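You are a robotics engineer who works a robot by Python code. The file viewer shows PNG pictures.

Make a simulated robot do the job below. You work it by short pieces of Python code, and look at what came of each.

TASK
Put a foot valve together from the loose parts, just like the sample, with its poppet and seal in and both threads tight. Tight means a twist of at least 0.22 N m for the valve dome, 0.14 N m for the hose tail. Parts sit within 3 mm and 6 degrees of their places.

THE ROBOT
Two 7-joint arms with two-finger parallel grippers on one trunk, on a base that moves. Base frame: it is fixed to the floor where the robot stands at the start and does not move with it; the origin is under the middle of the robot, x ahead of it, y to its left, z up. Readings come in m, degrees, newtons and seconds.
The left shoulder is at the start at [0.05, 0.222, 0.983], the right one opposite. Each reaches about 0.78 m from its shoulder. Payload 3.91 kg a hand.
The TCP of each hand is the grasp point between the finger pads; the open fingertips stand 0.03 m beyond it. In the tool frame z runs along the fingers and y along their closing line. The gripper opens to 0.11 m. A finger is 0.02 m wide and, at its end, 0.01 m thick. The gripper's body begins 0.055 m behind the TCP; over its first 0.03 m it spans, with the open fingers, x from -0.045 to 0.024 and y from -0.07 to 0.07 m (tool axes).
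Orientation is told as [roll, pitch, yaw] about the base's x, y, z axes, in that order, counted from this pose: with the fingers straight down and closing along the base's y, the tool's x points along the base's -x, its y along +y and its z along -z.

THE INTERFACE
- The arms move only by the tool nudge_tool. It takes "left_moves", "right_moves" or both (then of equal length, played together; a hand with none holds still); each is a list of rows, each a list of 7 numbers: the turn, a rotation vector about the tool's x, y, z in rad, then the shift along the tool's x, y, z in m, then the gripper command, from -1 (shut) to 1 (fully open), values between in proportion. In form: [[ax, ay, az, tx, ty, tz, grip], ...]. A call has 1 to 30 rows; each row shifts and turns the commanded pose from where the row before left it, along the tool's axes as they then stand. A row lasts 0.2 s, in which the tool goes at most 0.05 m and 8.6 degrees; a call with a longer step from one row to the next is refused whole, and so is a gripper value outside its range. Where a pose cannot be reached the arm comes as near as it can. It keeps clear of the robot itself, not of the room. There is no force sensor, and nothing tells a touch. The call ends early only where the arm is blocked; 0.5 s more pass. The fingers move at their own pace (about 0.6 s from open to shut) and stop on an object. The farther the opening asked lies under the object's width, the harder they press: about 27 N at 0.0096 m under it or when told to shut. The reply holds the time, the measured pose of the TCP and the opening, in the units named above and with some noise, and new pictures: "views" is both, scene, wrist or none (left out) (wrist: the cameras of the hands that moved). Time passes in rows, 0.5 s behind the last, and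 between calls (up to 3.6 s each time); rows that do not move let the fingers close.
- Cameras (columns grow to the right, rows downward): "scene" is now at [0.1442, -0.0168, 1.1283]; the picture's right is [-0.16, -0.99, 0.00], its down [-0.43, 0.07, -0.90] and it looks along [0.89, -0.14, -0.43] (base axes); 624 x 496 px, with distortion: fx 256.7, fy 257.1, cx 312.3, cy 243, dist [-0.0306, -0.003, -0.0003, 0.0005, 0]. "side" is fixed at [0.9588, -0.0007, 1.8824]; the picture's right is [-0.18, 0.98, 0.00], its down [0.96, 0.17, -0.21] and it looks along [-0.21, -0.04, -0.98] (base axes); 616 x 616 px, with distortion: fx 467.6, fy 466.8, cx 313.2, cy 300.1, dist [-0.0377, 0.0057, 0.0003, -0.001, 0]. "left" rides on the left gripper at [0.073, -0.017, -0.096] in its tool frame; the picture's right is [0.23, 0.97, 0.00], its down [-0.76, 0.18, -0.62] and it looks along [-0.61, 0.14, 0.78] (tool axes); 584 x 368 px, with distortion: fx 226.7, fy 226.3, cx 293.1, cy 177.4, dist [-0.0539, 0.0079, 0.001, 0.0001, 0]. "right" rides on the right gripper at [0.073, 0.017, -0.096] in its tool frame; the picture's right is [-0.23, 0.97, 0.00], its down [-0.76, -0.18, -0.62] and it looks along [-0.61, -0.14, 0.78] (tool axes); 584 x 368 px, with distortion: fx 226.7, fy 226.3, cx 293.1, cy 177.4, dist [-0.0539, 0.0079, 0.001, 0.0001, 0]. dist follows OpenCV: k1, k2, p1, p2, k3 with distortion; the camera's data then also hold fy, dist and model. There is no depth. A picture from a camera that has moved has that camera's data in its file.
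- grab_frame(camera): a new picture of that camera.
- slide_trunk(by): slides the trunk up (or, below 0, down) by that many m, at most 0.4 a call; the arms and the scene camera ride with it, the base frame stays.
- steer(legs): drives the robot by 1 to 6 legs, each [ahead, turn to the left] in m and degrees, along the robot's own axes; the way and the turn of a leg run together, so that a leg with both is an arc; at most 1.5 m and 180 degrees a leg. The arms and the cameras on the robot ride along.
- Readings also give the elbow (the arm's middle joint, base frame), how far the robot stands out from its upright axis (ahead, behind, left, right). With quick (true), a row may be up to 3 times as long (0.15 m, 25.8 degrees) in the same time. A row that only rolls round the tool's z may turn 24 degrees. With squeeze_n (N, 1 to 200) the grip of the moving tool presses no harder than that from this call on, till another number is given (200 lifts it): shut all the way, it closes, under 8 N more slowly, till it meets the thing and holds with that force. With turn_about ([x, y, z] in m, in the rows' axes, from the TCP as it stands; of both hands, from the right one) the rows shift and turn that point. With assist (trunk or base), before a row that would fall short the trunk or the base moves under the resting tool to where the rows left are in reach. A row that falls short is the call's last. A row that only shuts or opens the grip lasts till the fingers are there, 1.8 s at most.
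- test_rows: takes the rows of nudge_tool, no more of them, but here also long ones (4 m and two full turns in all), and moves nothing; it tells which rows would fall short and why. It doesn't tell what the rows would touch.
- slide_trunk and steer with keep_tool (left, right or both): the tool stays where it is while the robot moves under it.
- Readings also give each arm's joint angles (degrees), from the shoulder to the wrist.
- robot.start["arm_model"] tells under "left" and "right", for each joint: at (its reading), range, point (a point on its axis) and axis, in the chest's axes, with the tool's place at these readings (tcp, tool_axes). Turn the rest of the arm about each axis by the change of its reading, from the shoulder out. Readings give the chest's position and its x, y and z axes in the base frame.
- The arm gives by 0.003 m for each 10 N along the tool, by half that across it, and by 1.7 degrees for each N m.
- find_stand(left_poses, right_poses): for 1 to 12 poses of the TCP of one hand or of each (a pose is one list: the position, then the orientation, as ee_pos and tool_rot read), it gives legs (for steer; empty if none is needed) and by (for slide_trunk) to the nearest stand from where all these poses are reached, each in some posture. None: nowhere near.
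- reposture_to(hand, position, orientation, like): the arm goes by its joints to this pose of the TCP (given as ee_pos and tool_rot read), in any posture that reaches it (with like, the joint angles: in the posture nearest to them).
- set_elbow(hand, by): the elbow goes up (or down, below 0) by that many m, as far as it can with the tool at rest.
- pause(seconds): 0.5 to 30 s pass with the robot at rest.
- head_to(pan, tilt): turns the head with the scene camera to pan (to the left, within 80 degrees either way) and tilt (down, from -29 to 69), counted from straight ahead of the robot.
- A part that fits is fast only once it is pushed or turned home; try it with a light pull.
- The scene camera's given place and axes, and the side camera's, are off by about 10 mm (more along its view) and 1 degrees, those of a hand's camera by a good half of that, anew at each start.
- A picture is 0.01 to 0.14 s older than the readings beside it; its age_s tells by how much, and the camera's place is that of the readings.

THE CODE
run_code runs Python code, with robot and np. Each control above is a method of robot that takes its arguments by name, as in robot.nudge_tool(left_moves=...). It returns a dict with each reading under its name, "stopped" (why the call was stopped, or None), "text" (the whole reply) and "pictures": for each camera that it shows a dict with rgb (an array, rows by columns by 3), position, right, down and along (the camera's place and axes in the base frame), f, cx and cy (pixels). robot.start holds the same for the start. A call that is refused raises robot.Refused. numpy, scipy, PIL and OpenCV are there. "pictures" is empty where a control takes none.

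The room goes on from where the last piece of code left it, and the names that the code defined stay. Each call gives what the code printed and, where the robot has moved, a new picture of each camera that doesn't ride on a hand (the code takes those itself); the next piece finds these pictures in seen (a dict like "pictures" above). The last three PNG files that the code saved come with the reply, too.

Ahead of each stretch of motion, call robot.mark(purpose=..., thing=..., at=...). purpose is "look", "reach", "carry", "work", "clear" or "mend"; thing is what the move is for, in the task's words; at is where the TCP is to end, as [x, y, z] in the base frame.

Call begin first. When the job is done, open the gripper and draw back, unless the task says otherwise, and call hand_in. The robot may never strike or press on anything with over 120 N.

Request:
begin()

```text
The code runs in /workdir/runs/start0.
clock: 0.0
left_ee_pos: [0.3584, 0.1848, 1.1062]
left_tool_rot: [0.0, 0.0, 0.1]
left_opening: 0.1097
left_joint angles: [137.9, 39.3, -93.5, 90.3, 129.5, -115.2, 59.0]
left_elbow: [0.2118, 0.397, 1.1619]
right_ee_pos: [0.3074, -0.1458, 1.0783]
right_tool_rot: [-0.1, -0.1, -0.1]
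right_opening: 0.1098
right_joint angles: [127.1, 38.7, -76.4, 104.0, -49.3, 115.2, -101.7]
right_elbow: [0.2402, -0.3946, 1.1324]
trunk travel left (down, up): [-0.225, 0.257]
robot x, y, heading: [0.0019, -0.0016, -0.2]
stands out: [0.406, 0.293, 0.459, 0.459]
chest position: [-0.0003, 0.0004, 0.9823]
chest axes: [[1.0, 0.0, 0.0], [0.0, 1.0, 0.0], [0.0, 0.0, 1.0]]
head pan, tilt: [-9.2, 25.8]
at 0 s; pictures: scene, side
```

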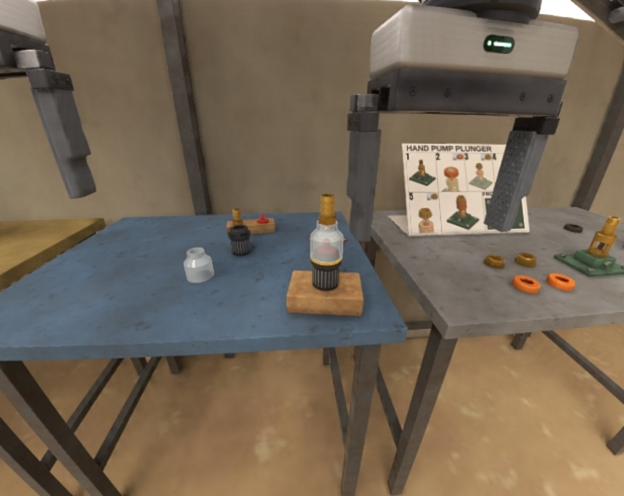

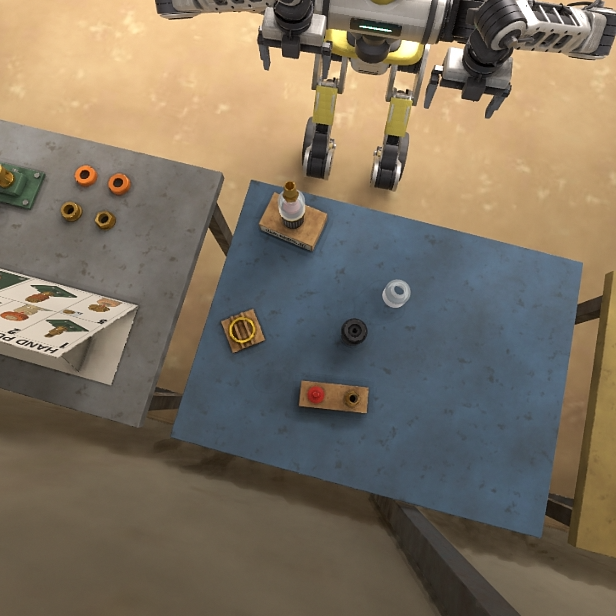

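```python
from PIL import Image
import cv2, json
print(robot.start.keys())
print(robot.start['text'] if 'text' in robot.start else '')
print(robot.start['arm_model'])
P=robot.start['pictures']
for k,v in P.items():
    print(k,{a:(b if a!='rgb' else b.shape) for a,b in v.items()})
def crop(pic,box,s,name):
    im=Image.fromarray(pic['rgb'] if isinstance(pic,dict) else pic).crop(box)
    im=im.resize((int(im.width*s),int(im.height*s)),Image.BICUBIC); im.save(name)
crop(P['scene'],(170,180,380,330),5,'a.png')
crop(P['side'],(205,165,425,425),4,'b.png')
```

```text
dict_keys(['stopped', 'text', 'clock', 'left_ee_pos', 'left_tool_rot', 'left_opening', 'left_joint angles', 'left_elbow', 'right_ee_pos', 'right_tool_rot', 'right_opening', 'right_joint angles', 'right_elbow', 'trunk travel left (down, up)', 'robot x, y, heading', 'stands out', 'chest position', 'chest axes', 'head pan, tilt', 'pictures', 'arm_model'])
clock: 0.0
left_ee_pos: [0.3584, 0.1848, 1.1062]
left_tool_rot: [0.0, 0.0, 0.1]
left_opening: 0.1097
left_joint angles: [137.9, 39.3, -93.5, 90.3, 129.5, -115.2, 59.0]
left_elbow: [0.2118, 0.397, 1.1619]
right_ee_pos: [0.3074, -0.1458, 1.0783]
right_tool_rot: [-0.1, -0.1, -0.1]
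right_opening: 0.1098
right_joint angles: [127.1, 38.7, -76.4, 104.0, -49.3, 115.2, -101.7]
right_elbow: [0.2402, -0.3946, 1.1324]
trunk travel left (down, up): [-0.225, 0.257]
robot x, y, heading: [0.0019, -0.0016, -0.2]
stands out: [0.406, 0.293, 0.459, 0.459]
chest position: [-0.0003, 0.0004, 0.9823]
chest axes: [[1.0, 0.0, 0.0], [0.0, 1.0, 0.0], [0.0, 0.0, 1.0]]
head pan, tilt: [-9.2, 25.8]
{'left': {'at': [137.89, 39.33, -93.53, 90.25, 129.5, -115.17, 58.96], 'range': [[-66.0, 170.0], [-23.0, 147.0], [-147.0, 147.0], [2.0, 144.0], [-164.0, 164.0], [-115.0, 115.0], [-172.0, 172.0]], 'point': [[0.05, 0.1578, 0.0], [0.05, 0.2222, 0.0], [0.0963, 0.2788, 0.0512], [0.2138, 0.3954, 0.1793], [0.2673, 0.3366, 0.2301], [0.3588, 0.1848, 0.3134], [0.3588, 0.1848, 0.2584]], 'axis': [[0.0, -1.0, 0.0], [-0.7419, 0.0, 0.6705], [-0.5187, -0.6338, -0.5739], [0.7143, 0.0476, -0.6982], [-0.4675, 0.7749, -0.4255], [-0.8562, -0.5167, -0.0002], [-0.0003, 0.0001, 1.0]], 'slides': [False, False, False, False, False, False, False], 'tcp': [0.3589, 0.1848, 0.1234], 'tool_axes': [[-1.0, -0.0012, -0.0003], [-0.0012, 1.0, -0.0001], [0.0003, -0.0001, -1.0]]}, 'right': {'at': [127.08, 38.75, -76.37, 103.98, -49.31, 115.16, -101.65], 'range': [[-66.0, 170.0], [-23.0, 147.0], [-147.0, 147.0], [2.0, 144.0], [-164.0, 164.0], [-115.0, 115.0], [-172.0, 172.0]], 'point': [[0.05, -0.1578, 0.0], [0.05, -0.2222, 0.0], [0.1056, -0.2781, 0.042], [0.242, -0.3933, 0.151], [0.2726, -0.3201, 0.202], [0.3084, -0.1465, 0.2852], [0.3084, -0.1465, 0.2302]], 'axis': [[0.0, -1.0, 0.0], [0.6029, 0.0, -0.7978], [0.6222, -0.6259, 0.4702], [-0.7036, -0.1838, 0.6864], [0.1828, 0.8867, 0.4247], [-0.9794, 0.2019, -0.0001], [0.0, -0.0005, -1.0]], 'slides': [False, False, False, False, False, False, False], 'tcp': [0.3084, -0.1466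, 0.0952], 'tool_axes': [[-1.0, 0.0, 0.0], [0.0, 1.0, -0.0005], [0.0, -0.0005, -1.0]]}}
scene {'position': array([ 0.1442, -0.0168,  1.1283]), 'right': array([-0.1594, -0.9872,  0.    ]), 'down': array([-0.4294,  0.0693, -0.9004]), 'along': array([ 0.8889, -0.1435, -0.435 ]), 'f': 256.7, 'cx': 312.3, 'cy': 243.0, 'fy': 257.1, 'dist': array([-0.0306, -0.003 , -0.0003,  0.0005,  0.    ]), 'model': 'radial', 'age_s': 0.036, 'rgb': (496, 624, 3)}
right {'position': array([ 0.2363, -0.1298,  1.1744]), 'right': array([ 2.273e-01,  9.739e-01, -5.000e-04]), 'down': array([ 0.7622, -0.1776,  0.6225]), 'along': array([ 0.6061, -0.1419, -0.7826]), 'f': 226.7, 'cx': 293.1, 'cy': 177.4, 'fy': 226.3, 'dist': array([-0.0539,  0.0079,  0.001 ,  0.0001,  0.    ]), 'model': 'radial', 'age_s': 0.033, 'rgb': (368, 584, 3)}
left {'position': array([0.285 , 0.1687, 1.2014]), 'right': array([-0.2284,  0.9736, -0.0022]), 'down': array([0.7606, 0.1798, 0.6238]), 'along': array([ 0.6078,  0.1408, -0.7816]), 'f': 226.7, 'cx': 293.1, 'cy': 177.4, 'fy': 226.3, 'dist': array([-0.0539,  0.0079,  0.001 ,  0.0001,  0.    ]), 'model': 'radial', 'age_s': 0.038, 'rgb': (368, 584, 3)}
side {'position': array([ 9.5880e-01, -7.0000e-04,  1.8824e+00]), 'right': array([-0.1774,  0.9841,  0.    ]), 'down': array([ 0.9617,  0.1733, -0.2124]), 'along': array([-0.2091, -0.0377, -0.9772]), 'f': 467.6, 'cx': 313.2, 'cy': 300.1, 'fy': 466.8, 'dist': array([-0.0377,  0.0057,  0.0003, -0.001 ,  0.    ]), 'model': 'radial', 'age_s': 0.107, 'rgb': (616, 616, 3)}
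at 0 s; pictures: a.png, b.png
```

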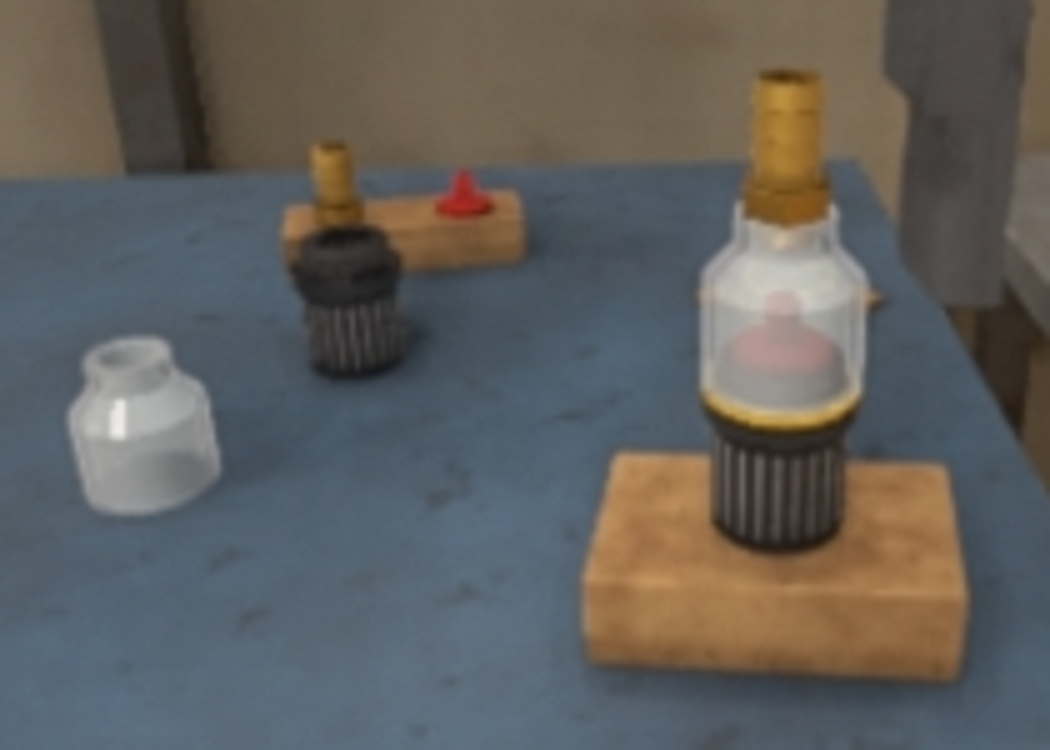

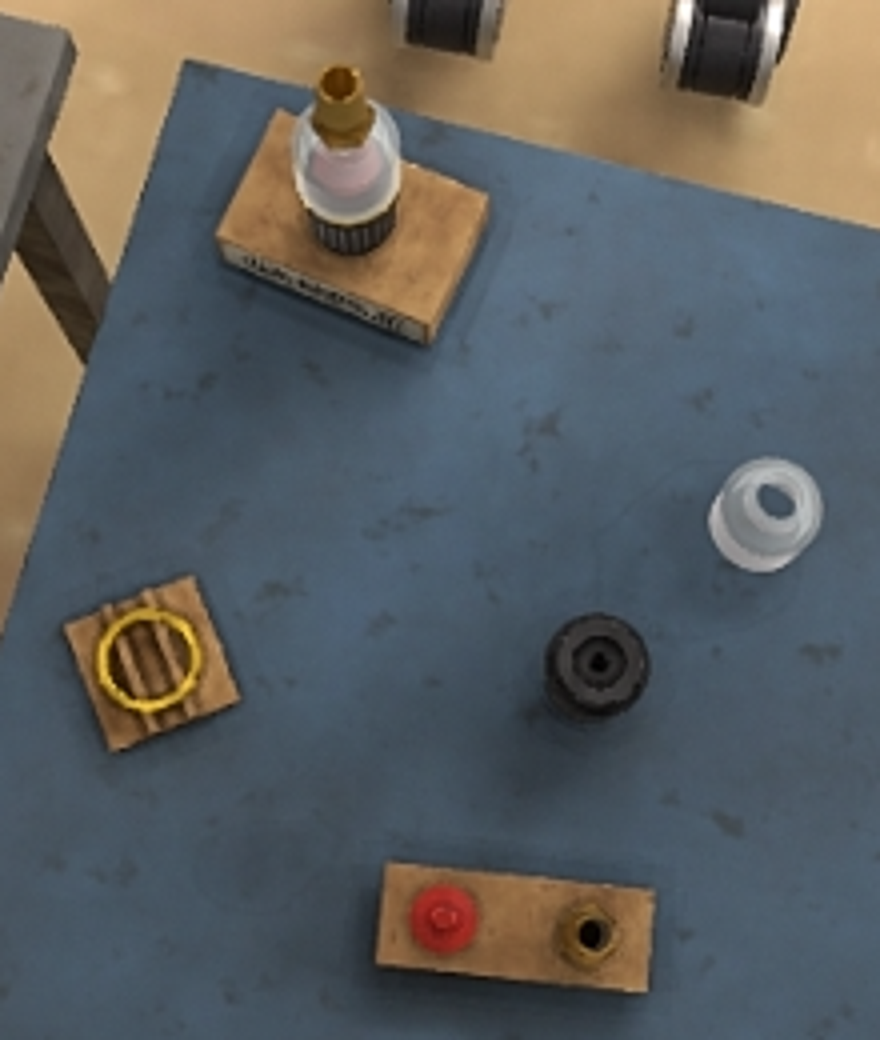

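```python
from scipy.spatial.transform import Rotation as Rot
from scipy.optimize import least_squares
def Kmat(p): return np.array([[p['f'],0,p['cx']],[0,p.get('fy',p['f']),p['cy']],[0,0,1.]])
def Rcam(p):
    M=np.stack([p['right'],p['down'],p['along']],1); U,_,V=np.linalg.svd(M); return U@V
def ray(p,uv):
    n=cv2.undistortPoints(np.array([[uv]],float),Kmat(p),np.array(p['dist'],float))[0,0]
    d=Rcam(p)@np.array([n[0],n[1],1.]); return np.array(p['position'],float),d/np.linalg.norm(d)
def proj(p,X):
    X=np.atleast_2d(np.array(X,float)); Xc=(X-p['position'])@Rcam(p)
    return cv2.projectPoints(Xc,np.zeros(3),np.zeros(3),Kmat(p),np.array(p['dist'],float))[0][:,0]
def onz(p,uv,z):
    o,d=ray(p,uv); return o+d*(z-o[2])/d[2]
def tri(obs):
    A=np.zeros((3,3));b=np.zeros(3)
    for p,uv in obs:
        o,d=ray(p,uv);M=np.eye(3)-np.outer(d,d);A+=M;b+=M@o
    X=np.linalg.solve(A,b)
    return X,[np.round(proj(p,X)[0]-uv,1) for p,uv in obs]
np.set_printoptions(precision=4,suppress=True,linewidth=150)
def A(u,v): return (170+u/5-0.5,180+v/5-0.5)
def B(u,v): return (205+u/4-0.5,165+v/4-0.5)
for n,a,b in [('sample top',A(789,77),B(340,80)),('dome top',A(127,355),B(775,497)),('body top',A(347,240),B(599,660)),('poppet top',A(464,172),B(443,917)),('tail top',A(331,146),B(592,933)),('blk corner',A(587,580),B(489,199)),('table corner',(406,328),(251,180.5)),('table far corner',(341,211.5),(173,436))]:
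    print(n,*tri([(P['scene'],a),(P['side'],b)]))
crop(P['left'],(0,0,584,368),2,'a.png')
crop(P['right'],(0,0,584,368),2,'b.png')
```

```text
sample top [ 0.55   -0.1152  1.017 ] [array([ 4.7, -1. ]), array([3.6, 1.5])]
dome top [0.6799 0.1512 0.8672] [array([4.2, 0. ]), array([ 3.8, -0.3])]
body top [0.7906 0.0672 0.872 ] [array([ 2.8, -0.1]), array([3.2, 0.2])]
poppet top [0.9417 0.009  0.8543] [array([ 2.6, -0.2]), array([3.8, 0.5])]
tail top [0.9357 0.0882 0.8775] [array([ 2.9, -0. ]), array([4.1, 0.2])]
blk corner [ 0.5243 -0.0388  0.8405] [array([ 4.1, -0.5]), array([3.1, 0.6])]
table corner [ 0.4537 -0.2436  0.7976] [array([ 4.8, -0.8]), array([2.9, 1.8])]
table far corner [ 1.0912 -0.2914  0.7964] [array([ 1.3, -0.3]), array([2.3, 0.9])]
at 0 s; pictures: a.png, b.png
```

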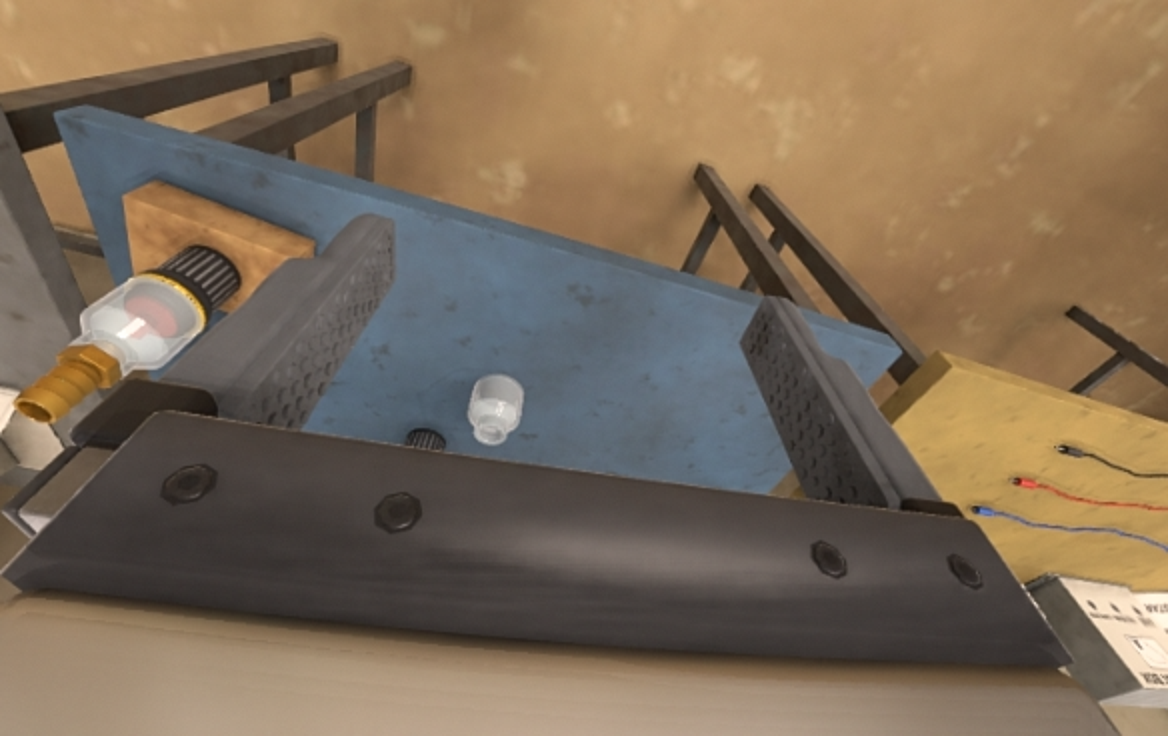

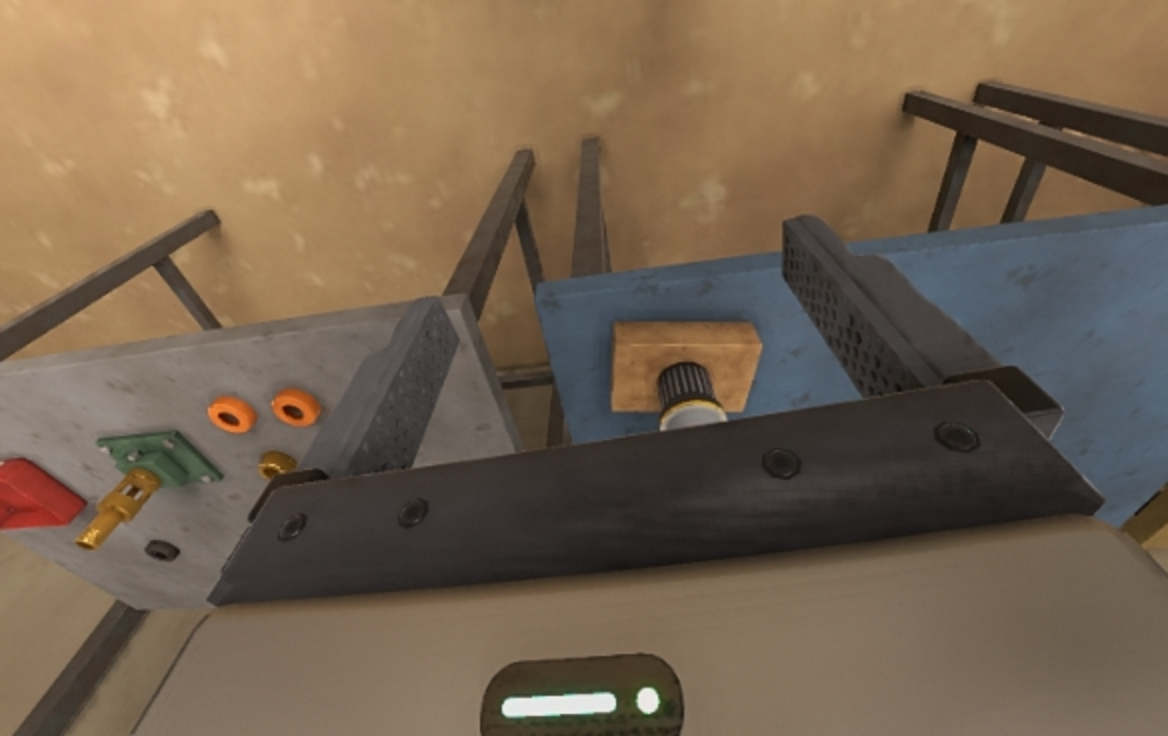

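```python
def grab(cam,n=1):
    fs=[robot.grab_frame(camera=cam) for i in range(n)]
    ps=[f['pictures'][cam] for f in fs]
    p=dict(ps[-1]); p['rgb']=np.mean([q['rgb'].astype(float) for q in ps],0).round().astype(np.uint8)
    for k in ['position','right','down','along']: p[k]=np.mean([q[k] for q in ps],0)
    p['reply']={k:v for k,v in fs[-1].items() if k not in('pictures',)}
    return p
r=robot.grab_frame(camera='scene'); print(r.keys()); print(r['text'])
S0={c:grab(c,6) for c in ['scene','side','left','right']}
def crop(pic,box,s,name=None,gam=1.0):
    a=pic['rgb'] if isinstance(pic,dict) else pic
    if gam!=1: a=(255*(a/255.)**gam).astype(np.uint8)
    im=Image.fromarray(a).crop(box)
    im=im.resize((int(im.width*s),int(im.height*s)),Image.LANCZOS)
    if name: im.save(name)
    return im
crop(S0['scene'],(285,185,370,320),8,'a.png',0.8)
crop(S0['left'],(0,80,170,220),7,'b.png',0.8)
ims=[crop(S0['side'],(u-30,v-30,u+30,v+30),8,None,0.7) for u,v in [(243,329),(354,332),(396,293),(316,395),(352,398),(292,205)]]
W=Image.new('RGB',(1440,960))
for i,im in enumerate(ims): W.paste(im,((i%3)*480,(i//3)*480))
W.save('c.png')
```

```text
dict_keys(['stopped', 'text', 'taken', 'pictures'])
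taken
at 0 s; pictures: a.png, b.png, c.png
```

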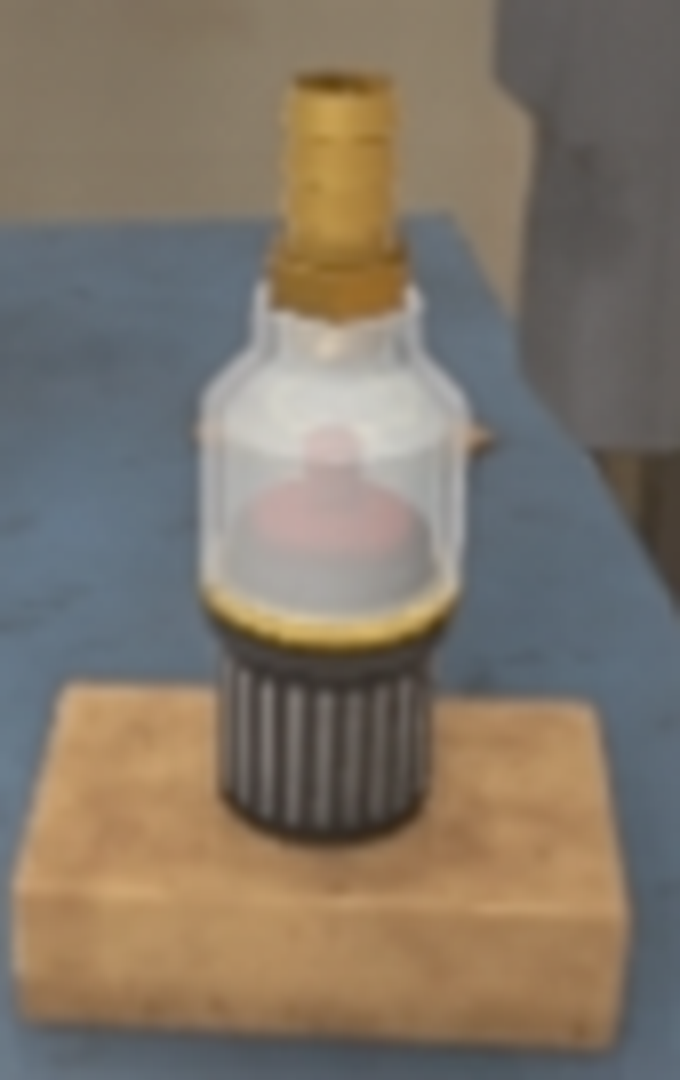

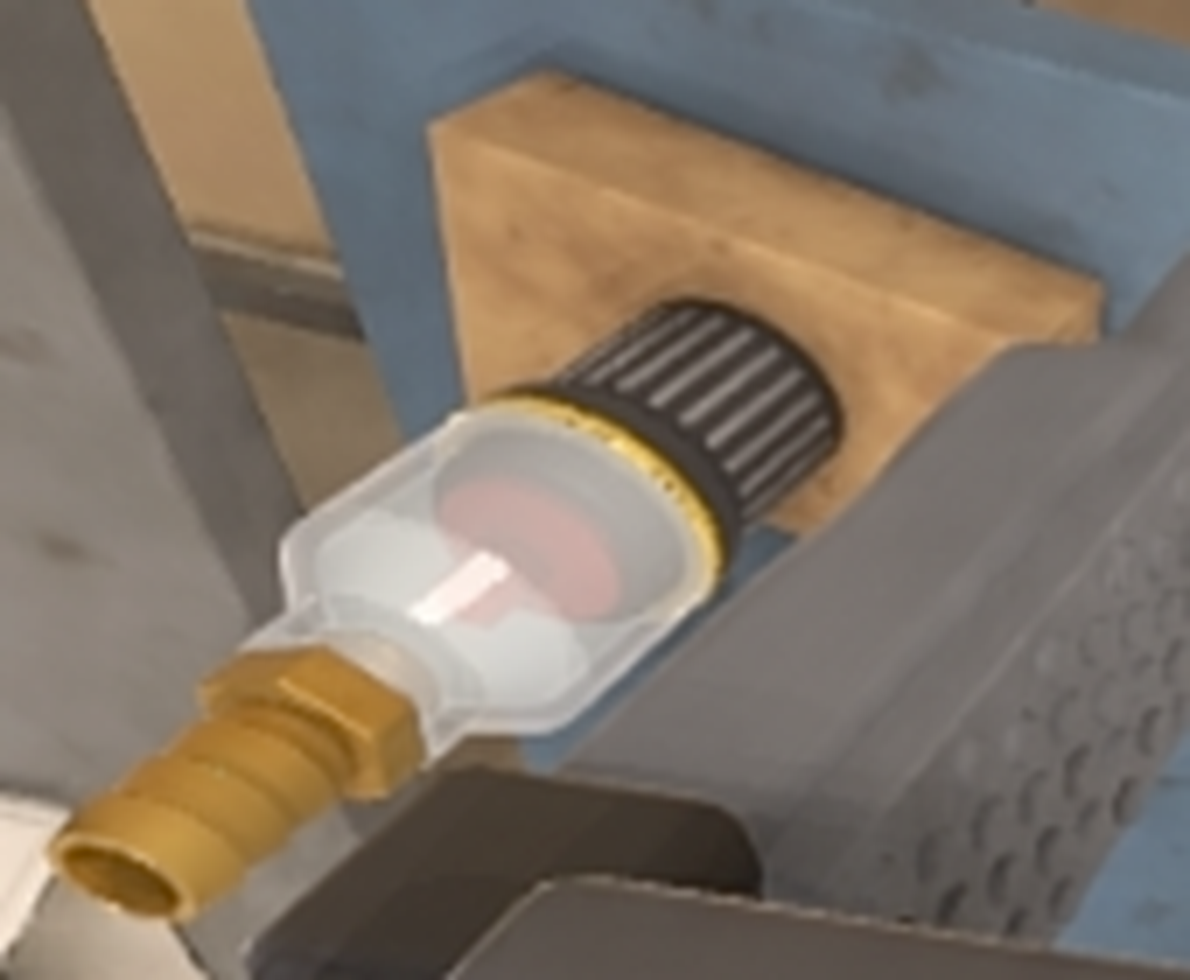

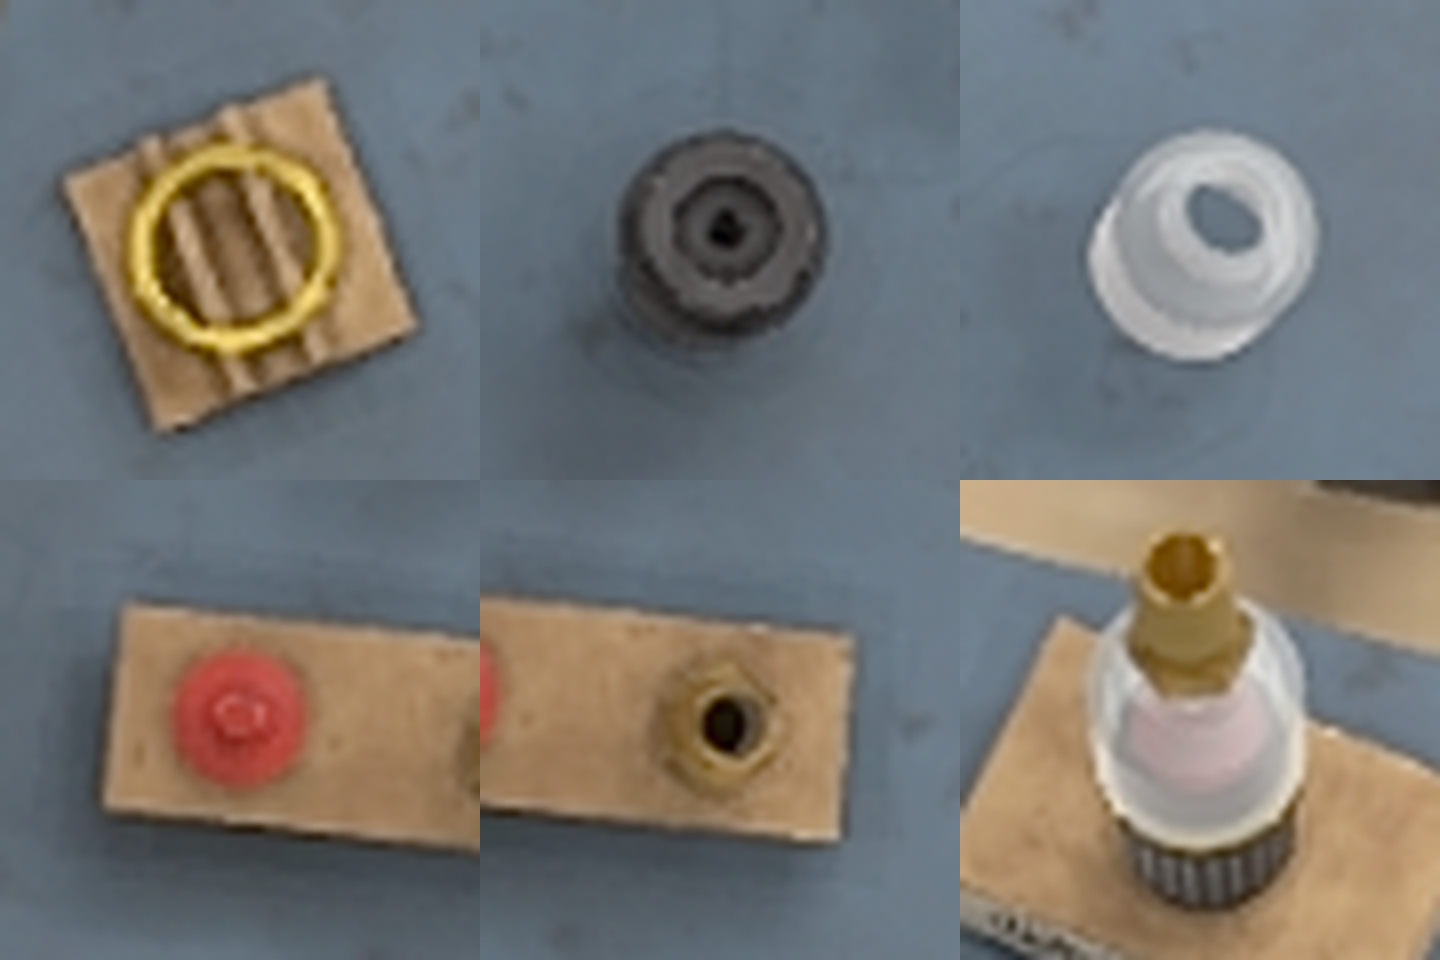

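```python
sd=S0['side']
for n,uv in [('near R',(251,180.5)),('near L',(582,263)),('far R',(173,436)),('far L',(543,535)),('grey near',(222,172)),('yellow',(607,275))]:
    print(n,onz(sd,uv,0.797))
print('ring',onz(sd,(242.3,329.5),0.825))
for z in (0.6,0.7,0.8,0.9): print('pelvis',z,onz(sd,(372,63),z))
for z in (1.0,1.1,1.15): print('head',z,onz(sd,(373,62),z),onz(sd,(373,35),z))
for z in (0.1,): print('wheel',z,onz(sd,(316,178),z),onz(sd,(385,190),z))
crop(sd,(240,0,540,200),4,'a.png',0.8)
crop(sd,(255,220,325,255),14,None,0.8).rotate(200,expand=True,resample=Image.BICUBIC).save('b.png')
print(robot.find_stand(right_poses=[[0.77,-0.17,0.85,0,0,0],[0.79,0.067,0.9,0,0,0],[0.94,0.009,0.87,0,0,0],[0.936,0.088,0.87,0,0,0],[0.68,0.15,0.85,0,0,0],[0.79,0.067,1.02,0,0,0]])['text'])
print(robot.find_stand(left_poses=[[0.79,0.067,0.9,0,0,0],[0.94,0.009,0.87,0,0,0],[0.936,0.088,0.87,0,0,0],[0.68,0.15,0.85,0,0,0],[0.79,0.067,1.02,0,0,0]])['text'])
```

```text
near R [ 0.4499 -0.2518  0.797 ]
near L [0.5178 0.5897 0.797 ]
far R [ 1.0903 -0.2968  0.797 ]
far L [1.1536 0.5434 0.797 ]
grey near [ 0.4397 -0.3292  0.797 ]
yellow [0.5372 0.653  0.797 ]
ring [ 0.829  -0.1886  0.825 ]
pelvis 0.6 [-0.1129 -0.0027  0.6   ]
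pelvis 0.7 [-0.0293 -0.0025  0.7   ]
pelvis 0.8 [ 0.0542 -0.0024  0.8   ]
pelvis 0.9 [ 0.1378 -0.0022  0.9   ]
head 1.0 [ 0.2184 -0.0003  1.    ] [ 0.148  -0.0106  1.    ]
head 1.1 [ 0.3023 -0.0003  1.1   ] [ 0.2399 -0.0095  1.1   ]
head 1.15 [ 0.3443 -0.0003  1.15  ] [ 0.2858 -0.0089  1.15  ]
wheel 0.1 [ 0.0644 -0.15    0.1   ] [0.0665 0.1397 0.1   ]
legs: [[0.0, 21.8], [0.4039, 0.0], [0.0, 8.2]]
by: -0.1
legs: [[0.0, 14.0], [0.3092, 0.0], [0.0, -74.0]]
by: -0.1
at 0 s; pictures: scene, side, a.png, b.png
```

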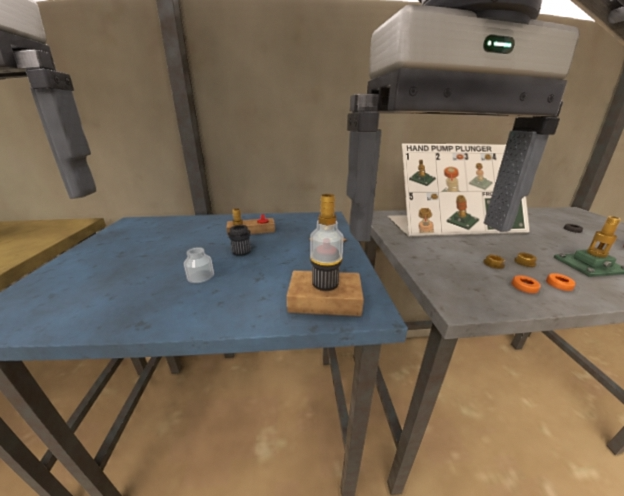

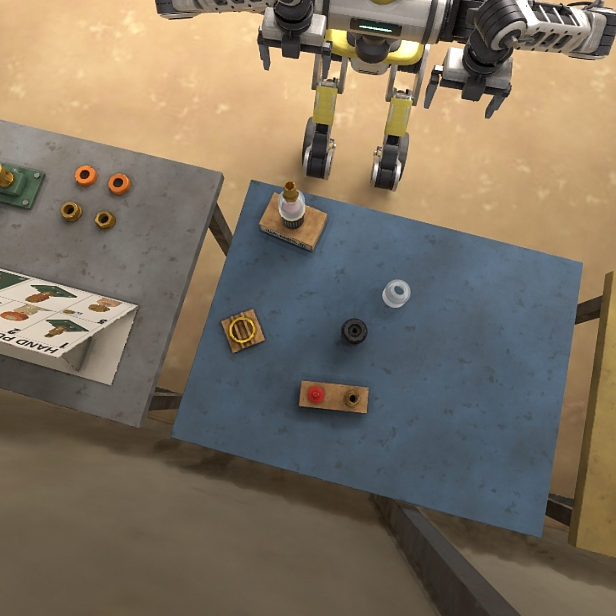

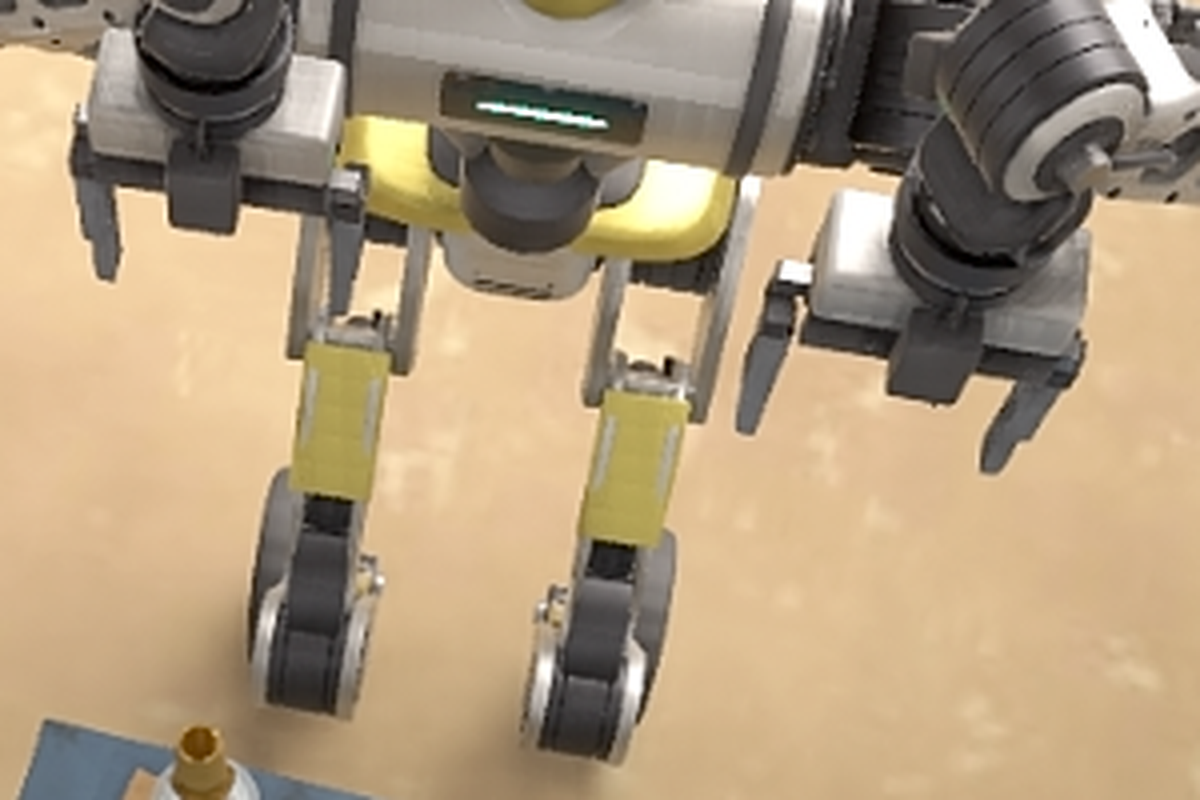

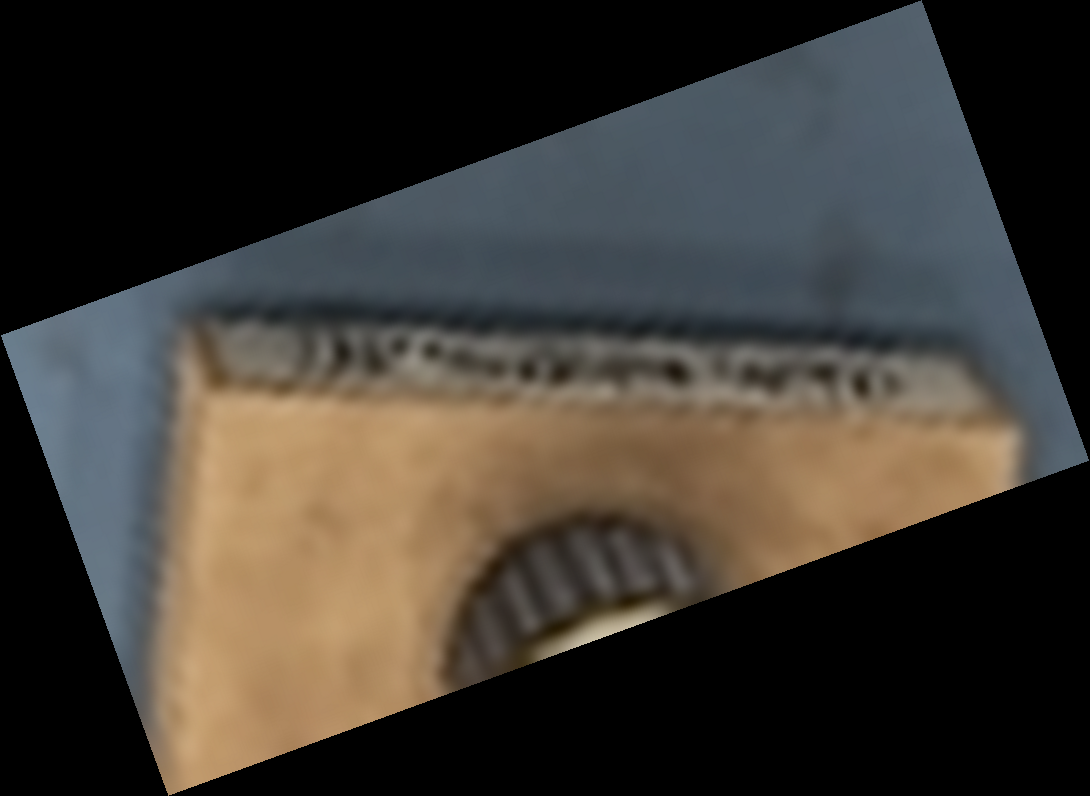

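```python
AM=robot.start['arm_model']
R0=np.diag([-1.,1,-1])
def rpy2R(r): return Rot.from_euler('xyz',r,degrees=True).as_matrix()@R0
def R2rpy(R): return Rot.from_matrix(R@R0.T).as_euler('xyz',degrees=True)
def Rz(a): return Rot.from_euler('z',a,degrees=True).as_matrix()
def fk(h,q):
    m=AM[h]; R=np.eye(3); t=np.zeros(3); pts=[];axs=[]
    for i in range(7):
        a=np.array(m['axis'][i]);a=a/np.linalg.norm(a); p=np.array(m['point'][i])
        pts.append(R@p+t); axs.append(R@a)
        Ri=Rot.from_rotvec(a*np.radians(q[i]-m['at'][i])).as_matrix()
        t=R@(p-Ri@p)+t; R=R@Ri
    return R@np.array(m['tcp'])+t, R@np.array(m['tool_axes']).T, np.array(pts), np.array(axs)
def ik(h,p,R,q0,st,it=60):
    # st=(x,y,heading,chestz)
    Rb=Rz(st[2]); o=np.array([st[0],st[1],st[3]])
    pc=Rb.T@(np.array(p)-o); Rc=Rb.T@R
    q=np.array(q0,float); lim=np.array(AM[h]['range'])
    for k in range(it):
        pp,RR,pts,axs=fk(h,q)
        e=np.r_[pc-pp,0.3*Rot.from_matrix(Rc@RR.T).as_rotvec()]
        if np.linalg.norm(e)<1e-4: break
        J=np.vstack([np.cross(axs,pp-pts).T,0.3*axs.T])
        for _ in range(2):
            dq=np.degrees(J.T@np.linalg.solve(J@J.T+1e-4*np.eye(6),e))
            bad=((q>=lim[:,1]-1e-6)&(dq>0))|((q<=lim[:,0]+1e-6)&(dq<0))
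            if not bad.any(): break
            J[:,bad]=0
        dq*=min(1,10/np.abs(dq).max()); q=np.clip(q+dq,lim[:,0],lim[:,1])
    return q,np.linalg.norm(e),(Rb@pts.T).T+o
def Rhold(az,tilt):
    z=np.array([np.cos(np.radians(az))*np.cos(np.radians(tilt)),np.sin(np.radians(az))*np.cos(np.radians(tilt)),-np.sin(np.radians(tilt))])
    x=np.array([0,0,1.])-z*z[2]; x/=np.linalg.norm(x); return np.stack([x,np.cross(z,x),z],1)
def follow(h,q,p0,Ra,p1,Rb_,st,n=12):
    rv=Rot.from_matrix(Rb_@Ra.T).as_rotvec()
    for s in np.linspace(0,1,n+1)[1:]:
        q,e,pts=ik(h,np.array(p0)*(1-s)+np.array(p1)*s,Rot.from_rotvec(rv*s).as_matrix()@Ra,q,st)
    return q,e,pts
def tcp_of(h,q,st):
    p,R,_,_=fk(h,q); return Rz(st[2])@p+np.array([st[0],st[1],st[3]]),Rz(st[2])@R
np.set_printoptions(precision=3,suppress=True,linewidth=170)
for st in [(0.33,0.15,10,1.10),(0.33,0.18,20,1.10),(0.34,0.2,15,1.12)]:
    print(st)
    q=np.array(AM['right']['at']); p,R=tcp_of('right',q,st)
    for n,p1,yaw in [('ring',(0.83,-0.19,0.85),20),('body',(0.79,0.067,0.89),20),('pop',(0.94,0.009,0.87),10),('dome',(0.68,0.15,0.85),40),('body',(0.79,0.067,0.9),40),('tail',(0.936,0.088,0.87),40),('tailup',(0.936,0.088,0.95),40),('top',(0.79,0.067,1.0),40)]:
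        R1=rpy2R([0,0,yaw]); q,e,pts=follow('right',q,p,R,p1,R1,st); p,R=p1,R1
        print(' ',n,q.round(0),round(e,4),'elbow',pts[3],'sh',pts[1])
    for az in (-40,-60,-80,-95):
        q=np.array(AM['left']['at']); p,R=tcp_of('left',q,st)
        q,e,pts=follow('left',q,p,R,(0.785,0.075,0.83),Rhold(az,15),st,20)
        print('  hold',az,q.round(0),round(e,4),'elbow',pts[3],'wrist',pts[5])
fs=[robot.grab_frame(camera='right')['pictures']['right'] for i in range(4)]
print([ (f['position'].round(4).tolist(),f['along'].round(4).tolist()) for f in fs])
```

```text
(0.33, 0.15, 10, 1.1)
  ring [  85.   72.  -96.   92.  -92.   80. -170.] 0.0 elbow [ 0.574 -0.314  1.089] sh [ 0.418 -0.06   1.1  ]
  body [  89.   42.  -93.  104.  -91.   87. -128.] 0.0 elbow [ 0.681 -0.2    1.097] sh [ 0.418 -0.06   1.1  ]
  pop [  87.   32.  -93.   60.  -90.   85. -152.] 0.0 elbow [ 0.701 -0.151  1.085] sh [ 0.418 -0.06   1.1  ]
  dome [  85.   28.  -97.  117.  -98.   84. -121.] 0.0 elbow [ 0.705 -0.136  1.074] sh [ 0.418 -0.06   1.1  ]
  body [  91.   42.  -93.  104.  -90.   88. -148.] 0.0 elbow [ 0.681 -0.2    1.102] sh [ 0.418 -0.06   1.1  ]
  tail [  91.   22. -101.   59.  -85.   81. -172.] 0.015 elbow [ 0.712 -0.107  1.08 ] sh [ 0.418 -0.06   1.1  ]
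  tailup [  96.   23.  -94.   59.  -85.   91. -172.] 0.0152 elbow [ 0.712 -0.107  1.11 ] sh [ 0.418 -0.06   1.1  ]
  top [  97.   41.  -82.  101.  -82.  101. -148.] 0.0 elbow [ 0.682 -0.194  1.132] sh [ 0.418 -0.06   1.1  ]
  hold -40 [  95.  -10. -142.   97.  159.   57.  144.] 0.0 elbow [0.639 0.366 1.11 ] wrist [0.644 0.193 0.879]
  hold -60 [  70.   15. -108.   91.  132.   14.  121.] 0.0001 elbow [0.599 0.482 0.994] wrist [0.693 0.234 0.879]
  hold -80 [ 62.  14. -93.  77. 152. -23.  87.] 0.0 elbow [0.586 0.476 0.961] wrist [0.753 0.256 0.879]
  hold -95 [ 66.   8. -95.  61. 159. -46.  79.] 0.0 elbow [0.603 0.445 0.975] wrist [0.801 0.258 0.879]
(0.33, 0.18, 20, 1.1)
  ring [  44.   92.  -57.   98.  -91.   77. -172.] 0.011 elbow [ 0.566 -0.288  1.104] sh [ 0.453 -0.012  1.1  ]
  body [  58.   59.  -55.  115. -102.  103. -130.] 0.0 elbow [ 0.677 -0.192  1.019] sh [ 0.453 -0.012  1.1  ]
  pop [  65.   50.  -56.   75. -109.   99. -152.] 0.0 elbow [ 0.704 -0.153  1.023] sh [ 0.453 -0.012  1.1  ]
  dome [  54.   44.  -64.  130. -111.  105. -123.] 0.0 elbow [ 0.695 -0.13   0.973] sh [ 0.453 -0.012  1.1  ]
  body [  60.   59.  -55.  116. -100.  104. -149.] 0.0 elbow [ 0.679 -0.191  1.025] sh [ 0.453 -0.012  1.1  ]
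  tail [  76.   43.  -73.   73. -102.   93. -172.] 0.0001 elbow [ 0.729 -0.113  1.048] sh [ 0.453 -0.012  1.1  ]
  tailup [  84.   43.  -71.   73.  -99.  103. -172.] 0.0001 elbow [ 0.734 -0.11   1.081] sh [ 0.453 -0.012  1.1  ]
  top [  84.   59.  -64.  113.  -85.  110. -146.] 0.0 elbow [ 0.694 -0.187  1.091] sh [ 0.453 -0.012  1.1  ]
  hold -40 [  92.  -23. -139.   84.  159.   48.  145.] 0.0 elbow [0.598 0.378 1.096] wrist [0.644 0.193 0.879]
  hold -60 [  66.   -1. -104.   77.  132.    6.  117.] 0.0 elbow [0.562 0.474 0.973] wrist [0.693 0.234 0.879]
  hold -80 [ 62.  -4. -94.  61. 151. -29.  87.] 0.0 elbow [0.56  0.454 0.959] wrist [0.753 0.256 0.879]
  hold -95 [ 64. -14. -96.  38. 157. -56.  78.] 0.0 elbow [0.572 0.405 0.976] wrist [0.801 0.258 0.879]
(0.34, 0.2, 15, 1.12)
  ring [ 124.   83. -143.   96.  -90.   71. -172.] 0.0178 elbow [ 0.568 -0.273  1.133] sh [ 0.446 -0.002  1.12 ]
  body [ 111.   55. -123.  114.  -86.   70. -130.] 0.0 elbow [ 0.677 -0.181  1.175] sh [ 0.446 -0.002  1.12 ]
  pop [ 100.   46. -121.   72.  -75.   71. -153.] 0.0 elbow [ 0.709 -0.139  1.15 ] sh [ 0.446 -0.002  1.12 ]
  dome [ 104.   38. -123.  129.  -97.   64. -116.] 0.0 elbow [ 0.721 -0.105  1.168] sh [ 0.446 -0.002  1.12 ]
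  body [ 112.   55. -124.  114.  -84.   71. -151.] 0.0 elbow [ 0.675 -0.182  1.18 ] sh [ 0.446 -0.002  1.12 ]
  tail [  87.   39.  -97.   72.  -90.   81. -172.] 0.0046 elbow [ 0.725 -0.106  1.105] sh [ 0.446 -0.002  1.12 ]
  tailup [  91.   40.  -88.   73.  -90.   93. -172.] 0.0038 elbow [ 0.724 -0.11   1.126] sh [ 0.446 -0.002  1.12 ]
  top [  97.   59.  -84.  113.  -82.   99. -150.] 0.0 elbow [ 0.674 -0.193  1.142] sh [ 0.446 -0.002  1.12 ]
  hold -40 [  90.  -23. -142.   85.  162.   54.  144.] 0.0 elbow [0.624 0.374 1.103] wrist [0.644 0.193 0.879]
  hold -60 [  67.   -0. -111.   79.  128.   15.  126.] 0.0 elbow [0.599 0.479 0.999] wrist [0.693 0.234 0.879]
  hold -80 [ 58.  -0. -93.  65. 148. -24.  87.] 0.0 elbow [0.58  0.471 0.962] wrist [0.753 0.256 0.879]
  hold -95 [ 62.  -8. -95.  46. 156. -49.  77.] 0.0001 elbow [0.594 0.432 0.98 ] wrist [0.801 0.258 0.879]
[([0.2363, -0.1298, 1.1744], [0.6061, -0.1419, -0.7826]), ([0.2363, -0.1298, 1.1744], [0.6061, -0.1419, -0.7826]), ([0.2363, -0.1298, 1.1744], [0.6061, -0.1419, -0.7826]), ([0.2363, -0.1298, 1.1744], [0.6061, -0.1419, -0.7826])]
at 0 s; pictures: none, as the robot has not moved
```

```python
robot.mark(purpose="reach",thing="seal",at=[0.83,-0.19,0.85])
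r=robot.slide_trunk(by=0.2); print(r['text'])
S1={c:grab(c,4) for c in ['scene','side','left','right']}
crop(S1['side'],(240,0,540,200),4,'a.png',0.8)
```

```text
clock: 3.0
left_ee_pos: [0.3591, 0.1851, 1.3068]
left_tool_rot: [0.0, 0.0, 0.1]
left_opening: 0.1097
left_joint angles: [138.2, 39.1, -93.7, 89.8, 129.7, -115.3, 58.7]
left_elbow: [0.2152, 0.3955, 1.3593]
right_ee_pos: [0.3078, -0.1467, 1.2772]
right_tool_rot: [-0.1, -0.1, -0.1]
right_opening: 0.1098
right_joint angles: [127.4, 38.7, -76.5, 103.7, -49.2, 115.2, -101.8]
right_elbow: [0.2399, -0.3966, 1.3335]
trunk travel left (down, up): [-0.425, 0.057]
robot x, y, heading: [0.0019, -0.0016, -0.2]
stands out: [0.406, 0.293, 0.459, 0.458]
chest position: [-0.0003, -0.0005, 1.1803]
chest axes: [[1.0, 0.0, 0.0], [0.0, 1.0, 0.0], [0.0, 0.0, 1.0]]
head pan, tilt: [-9.2, 25.8]
at 3 s; pictures: scene, side, a.png
```

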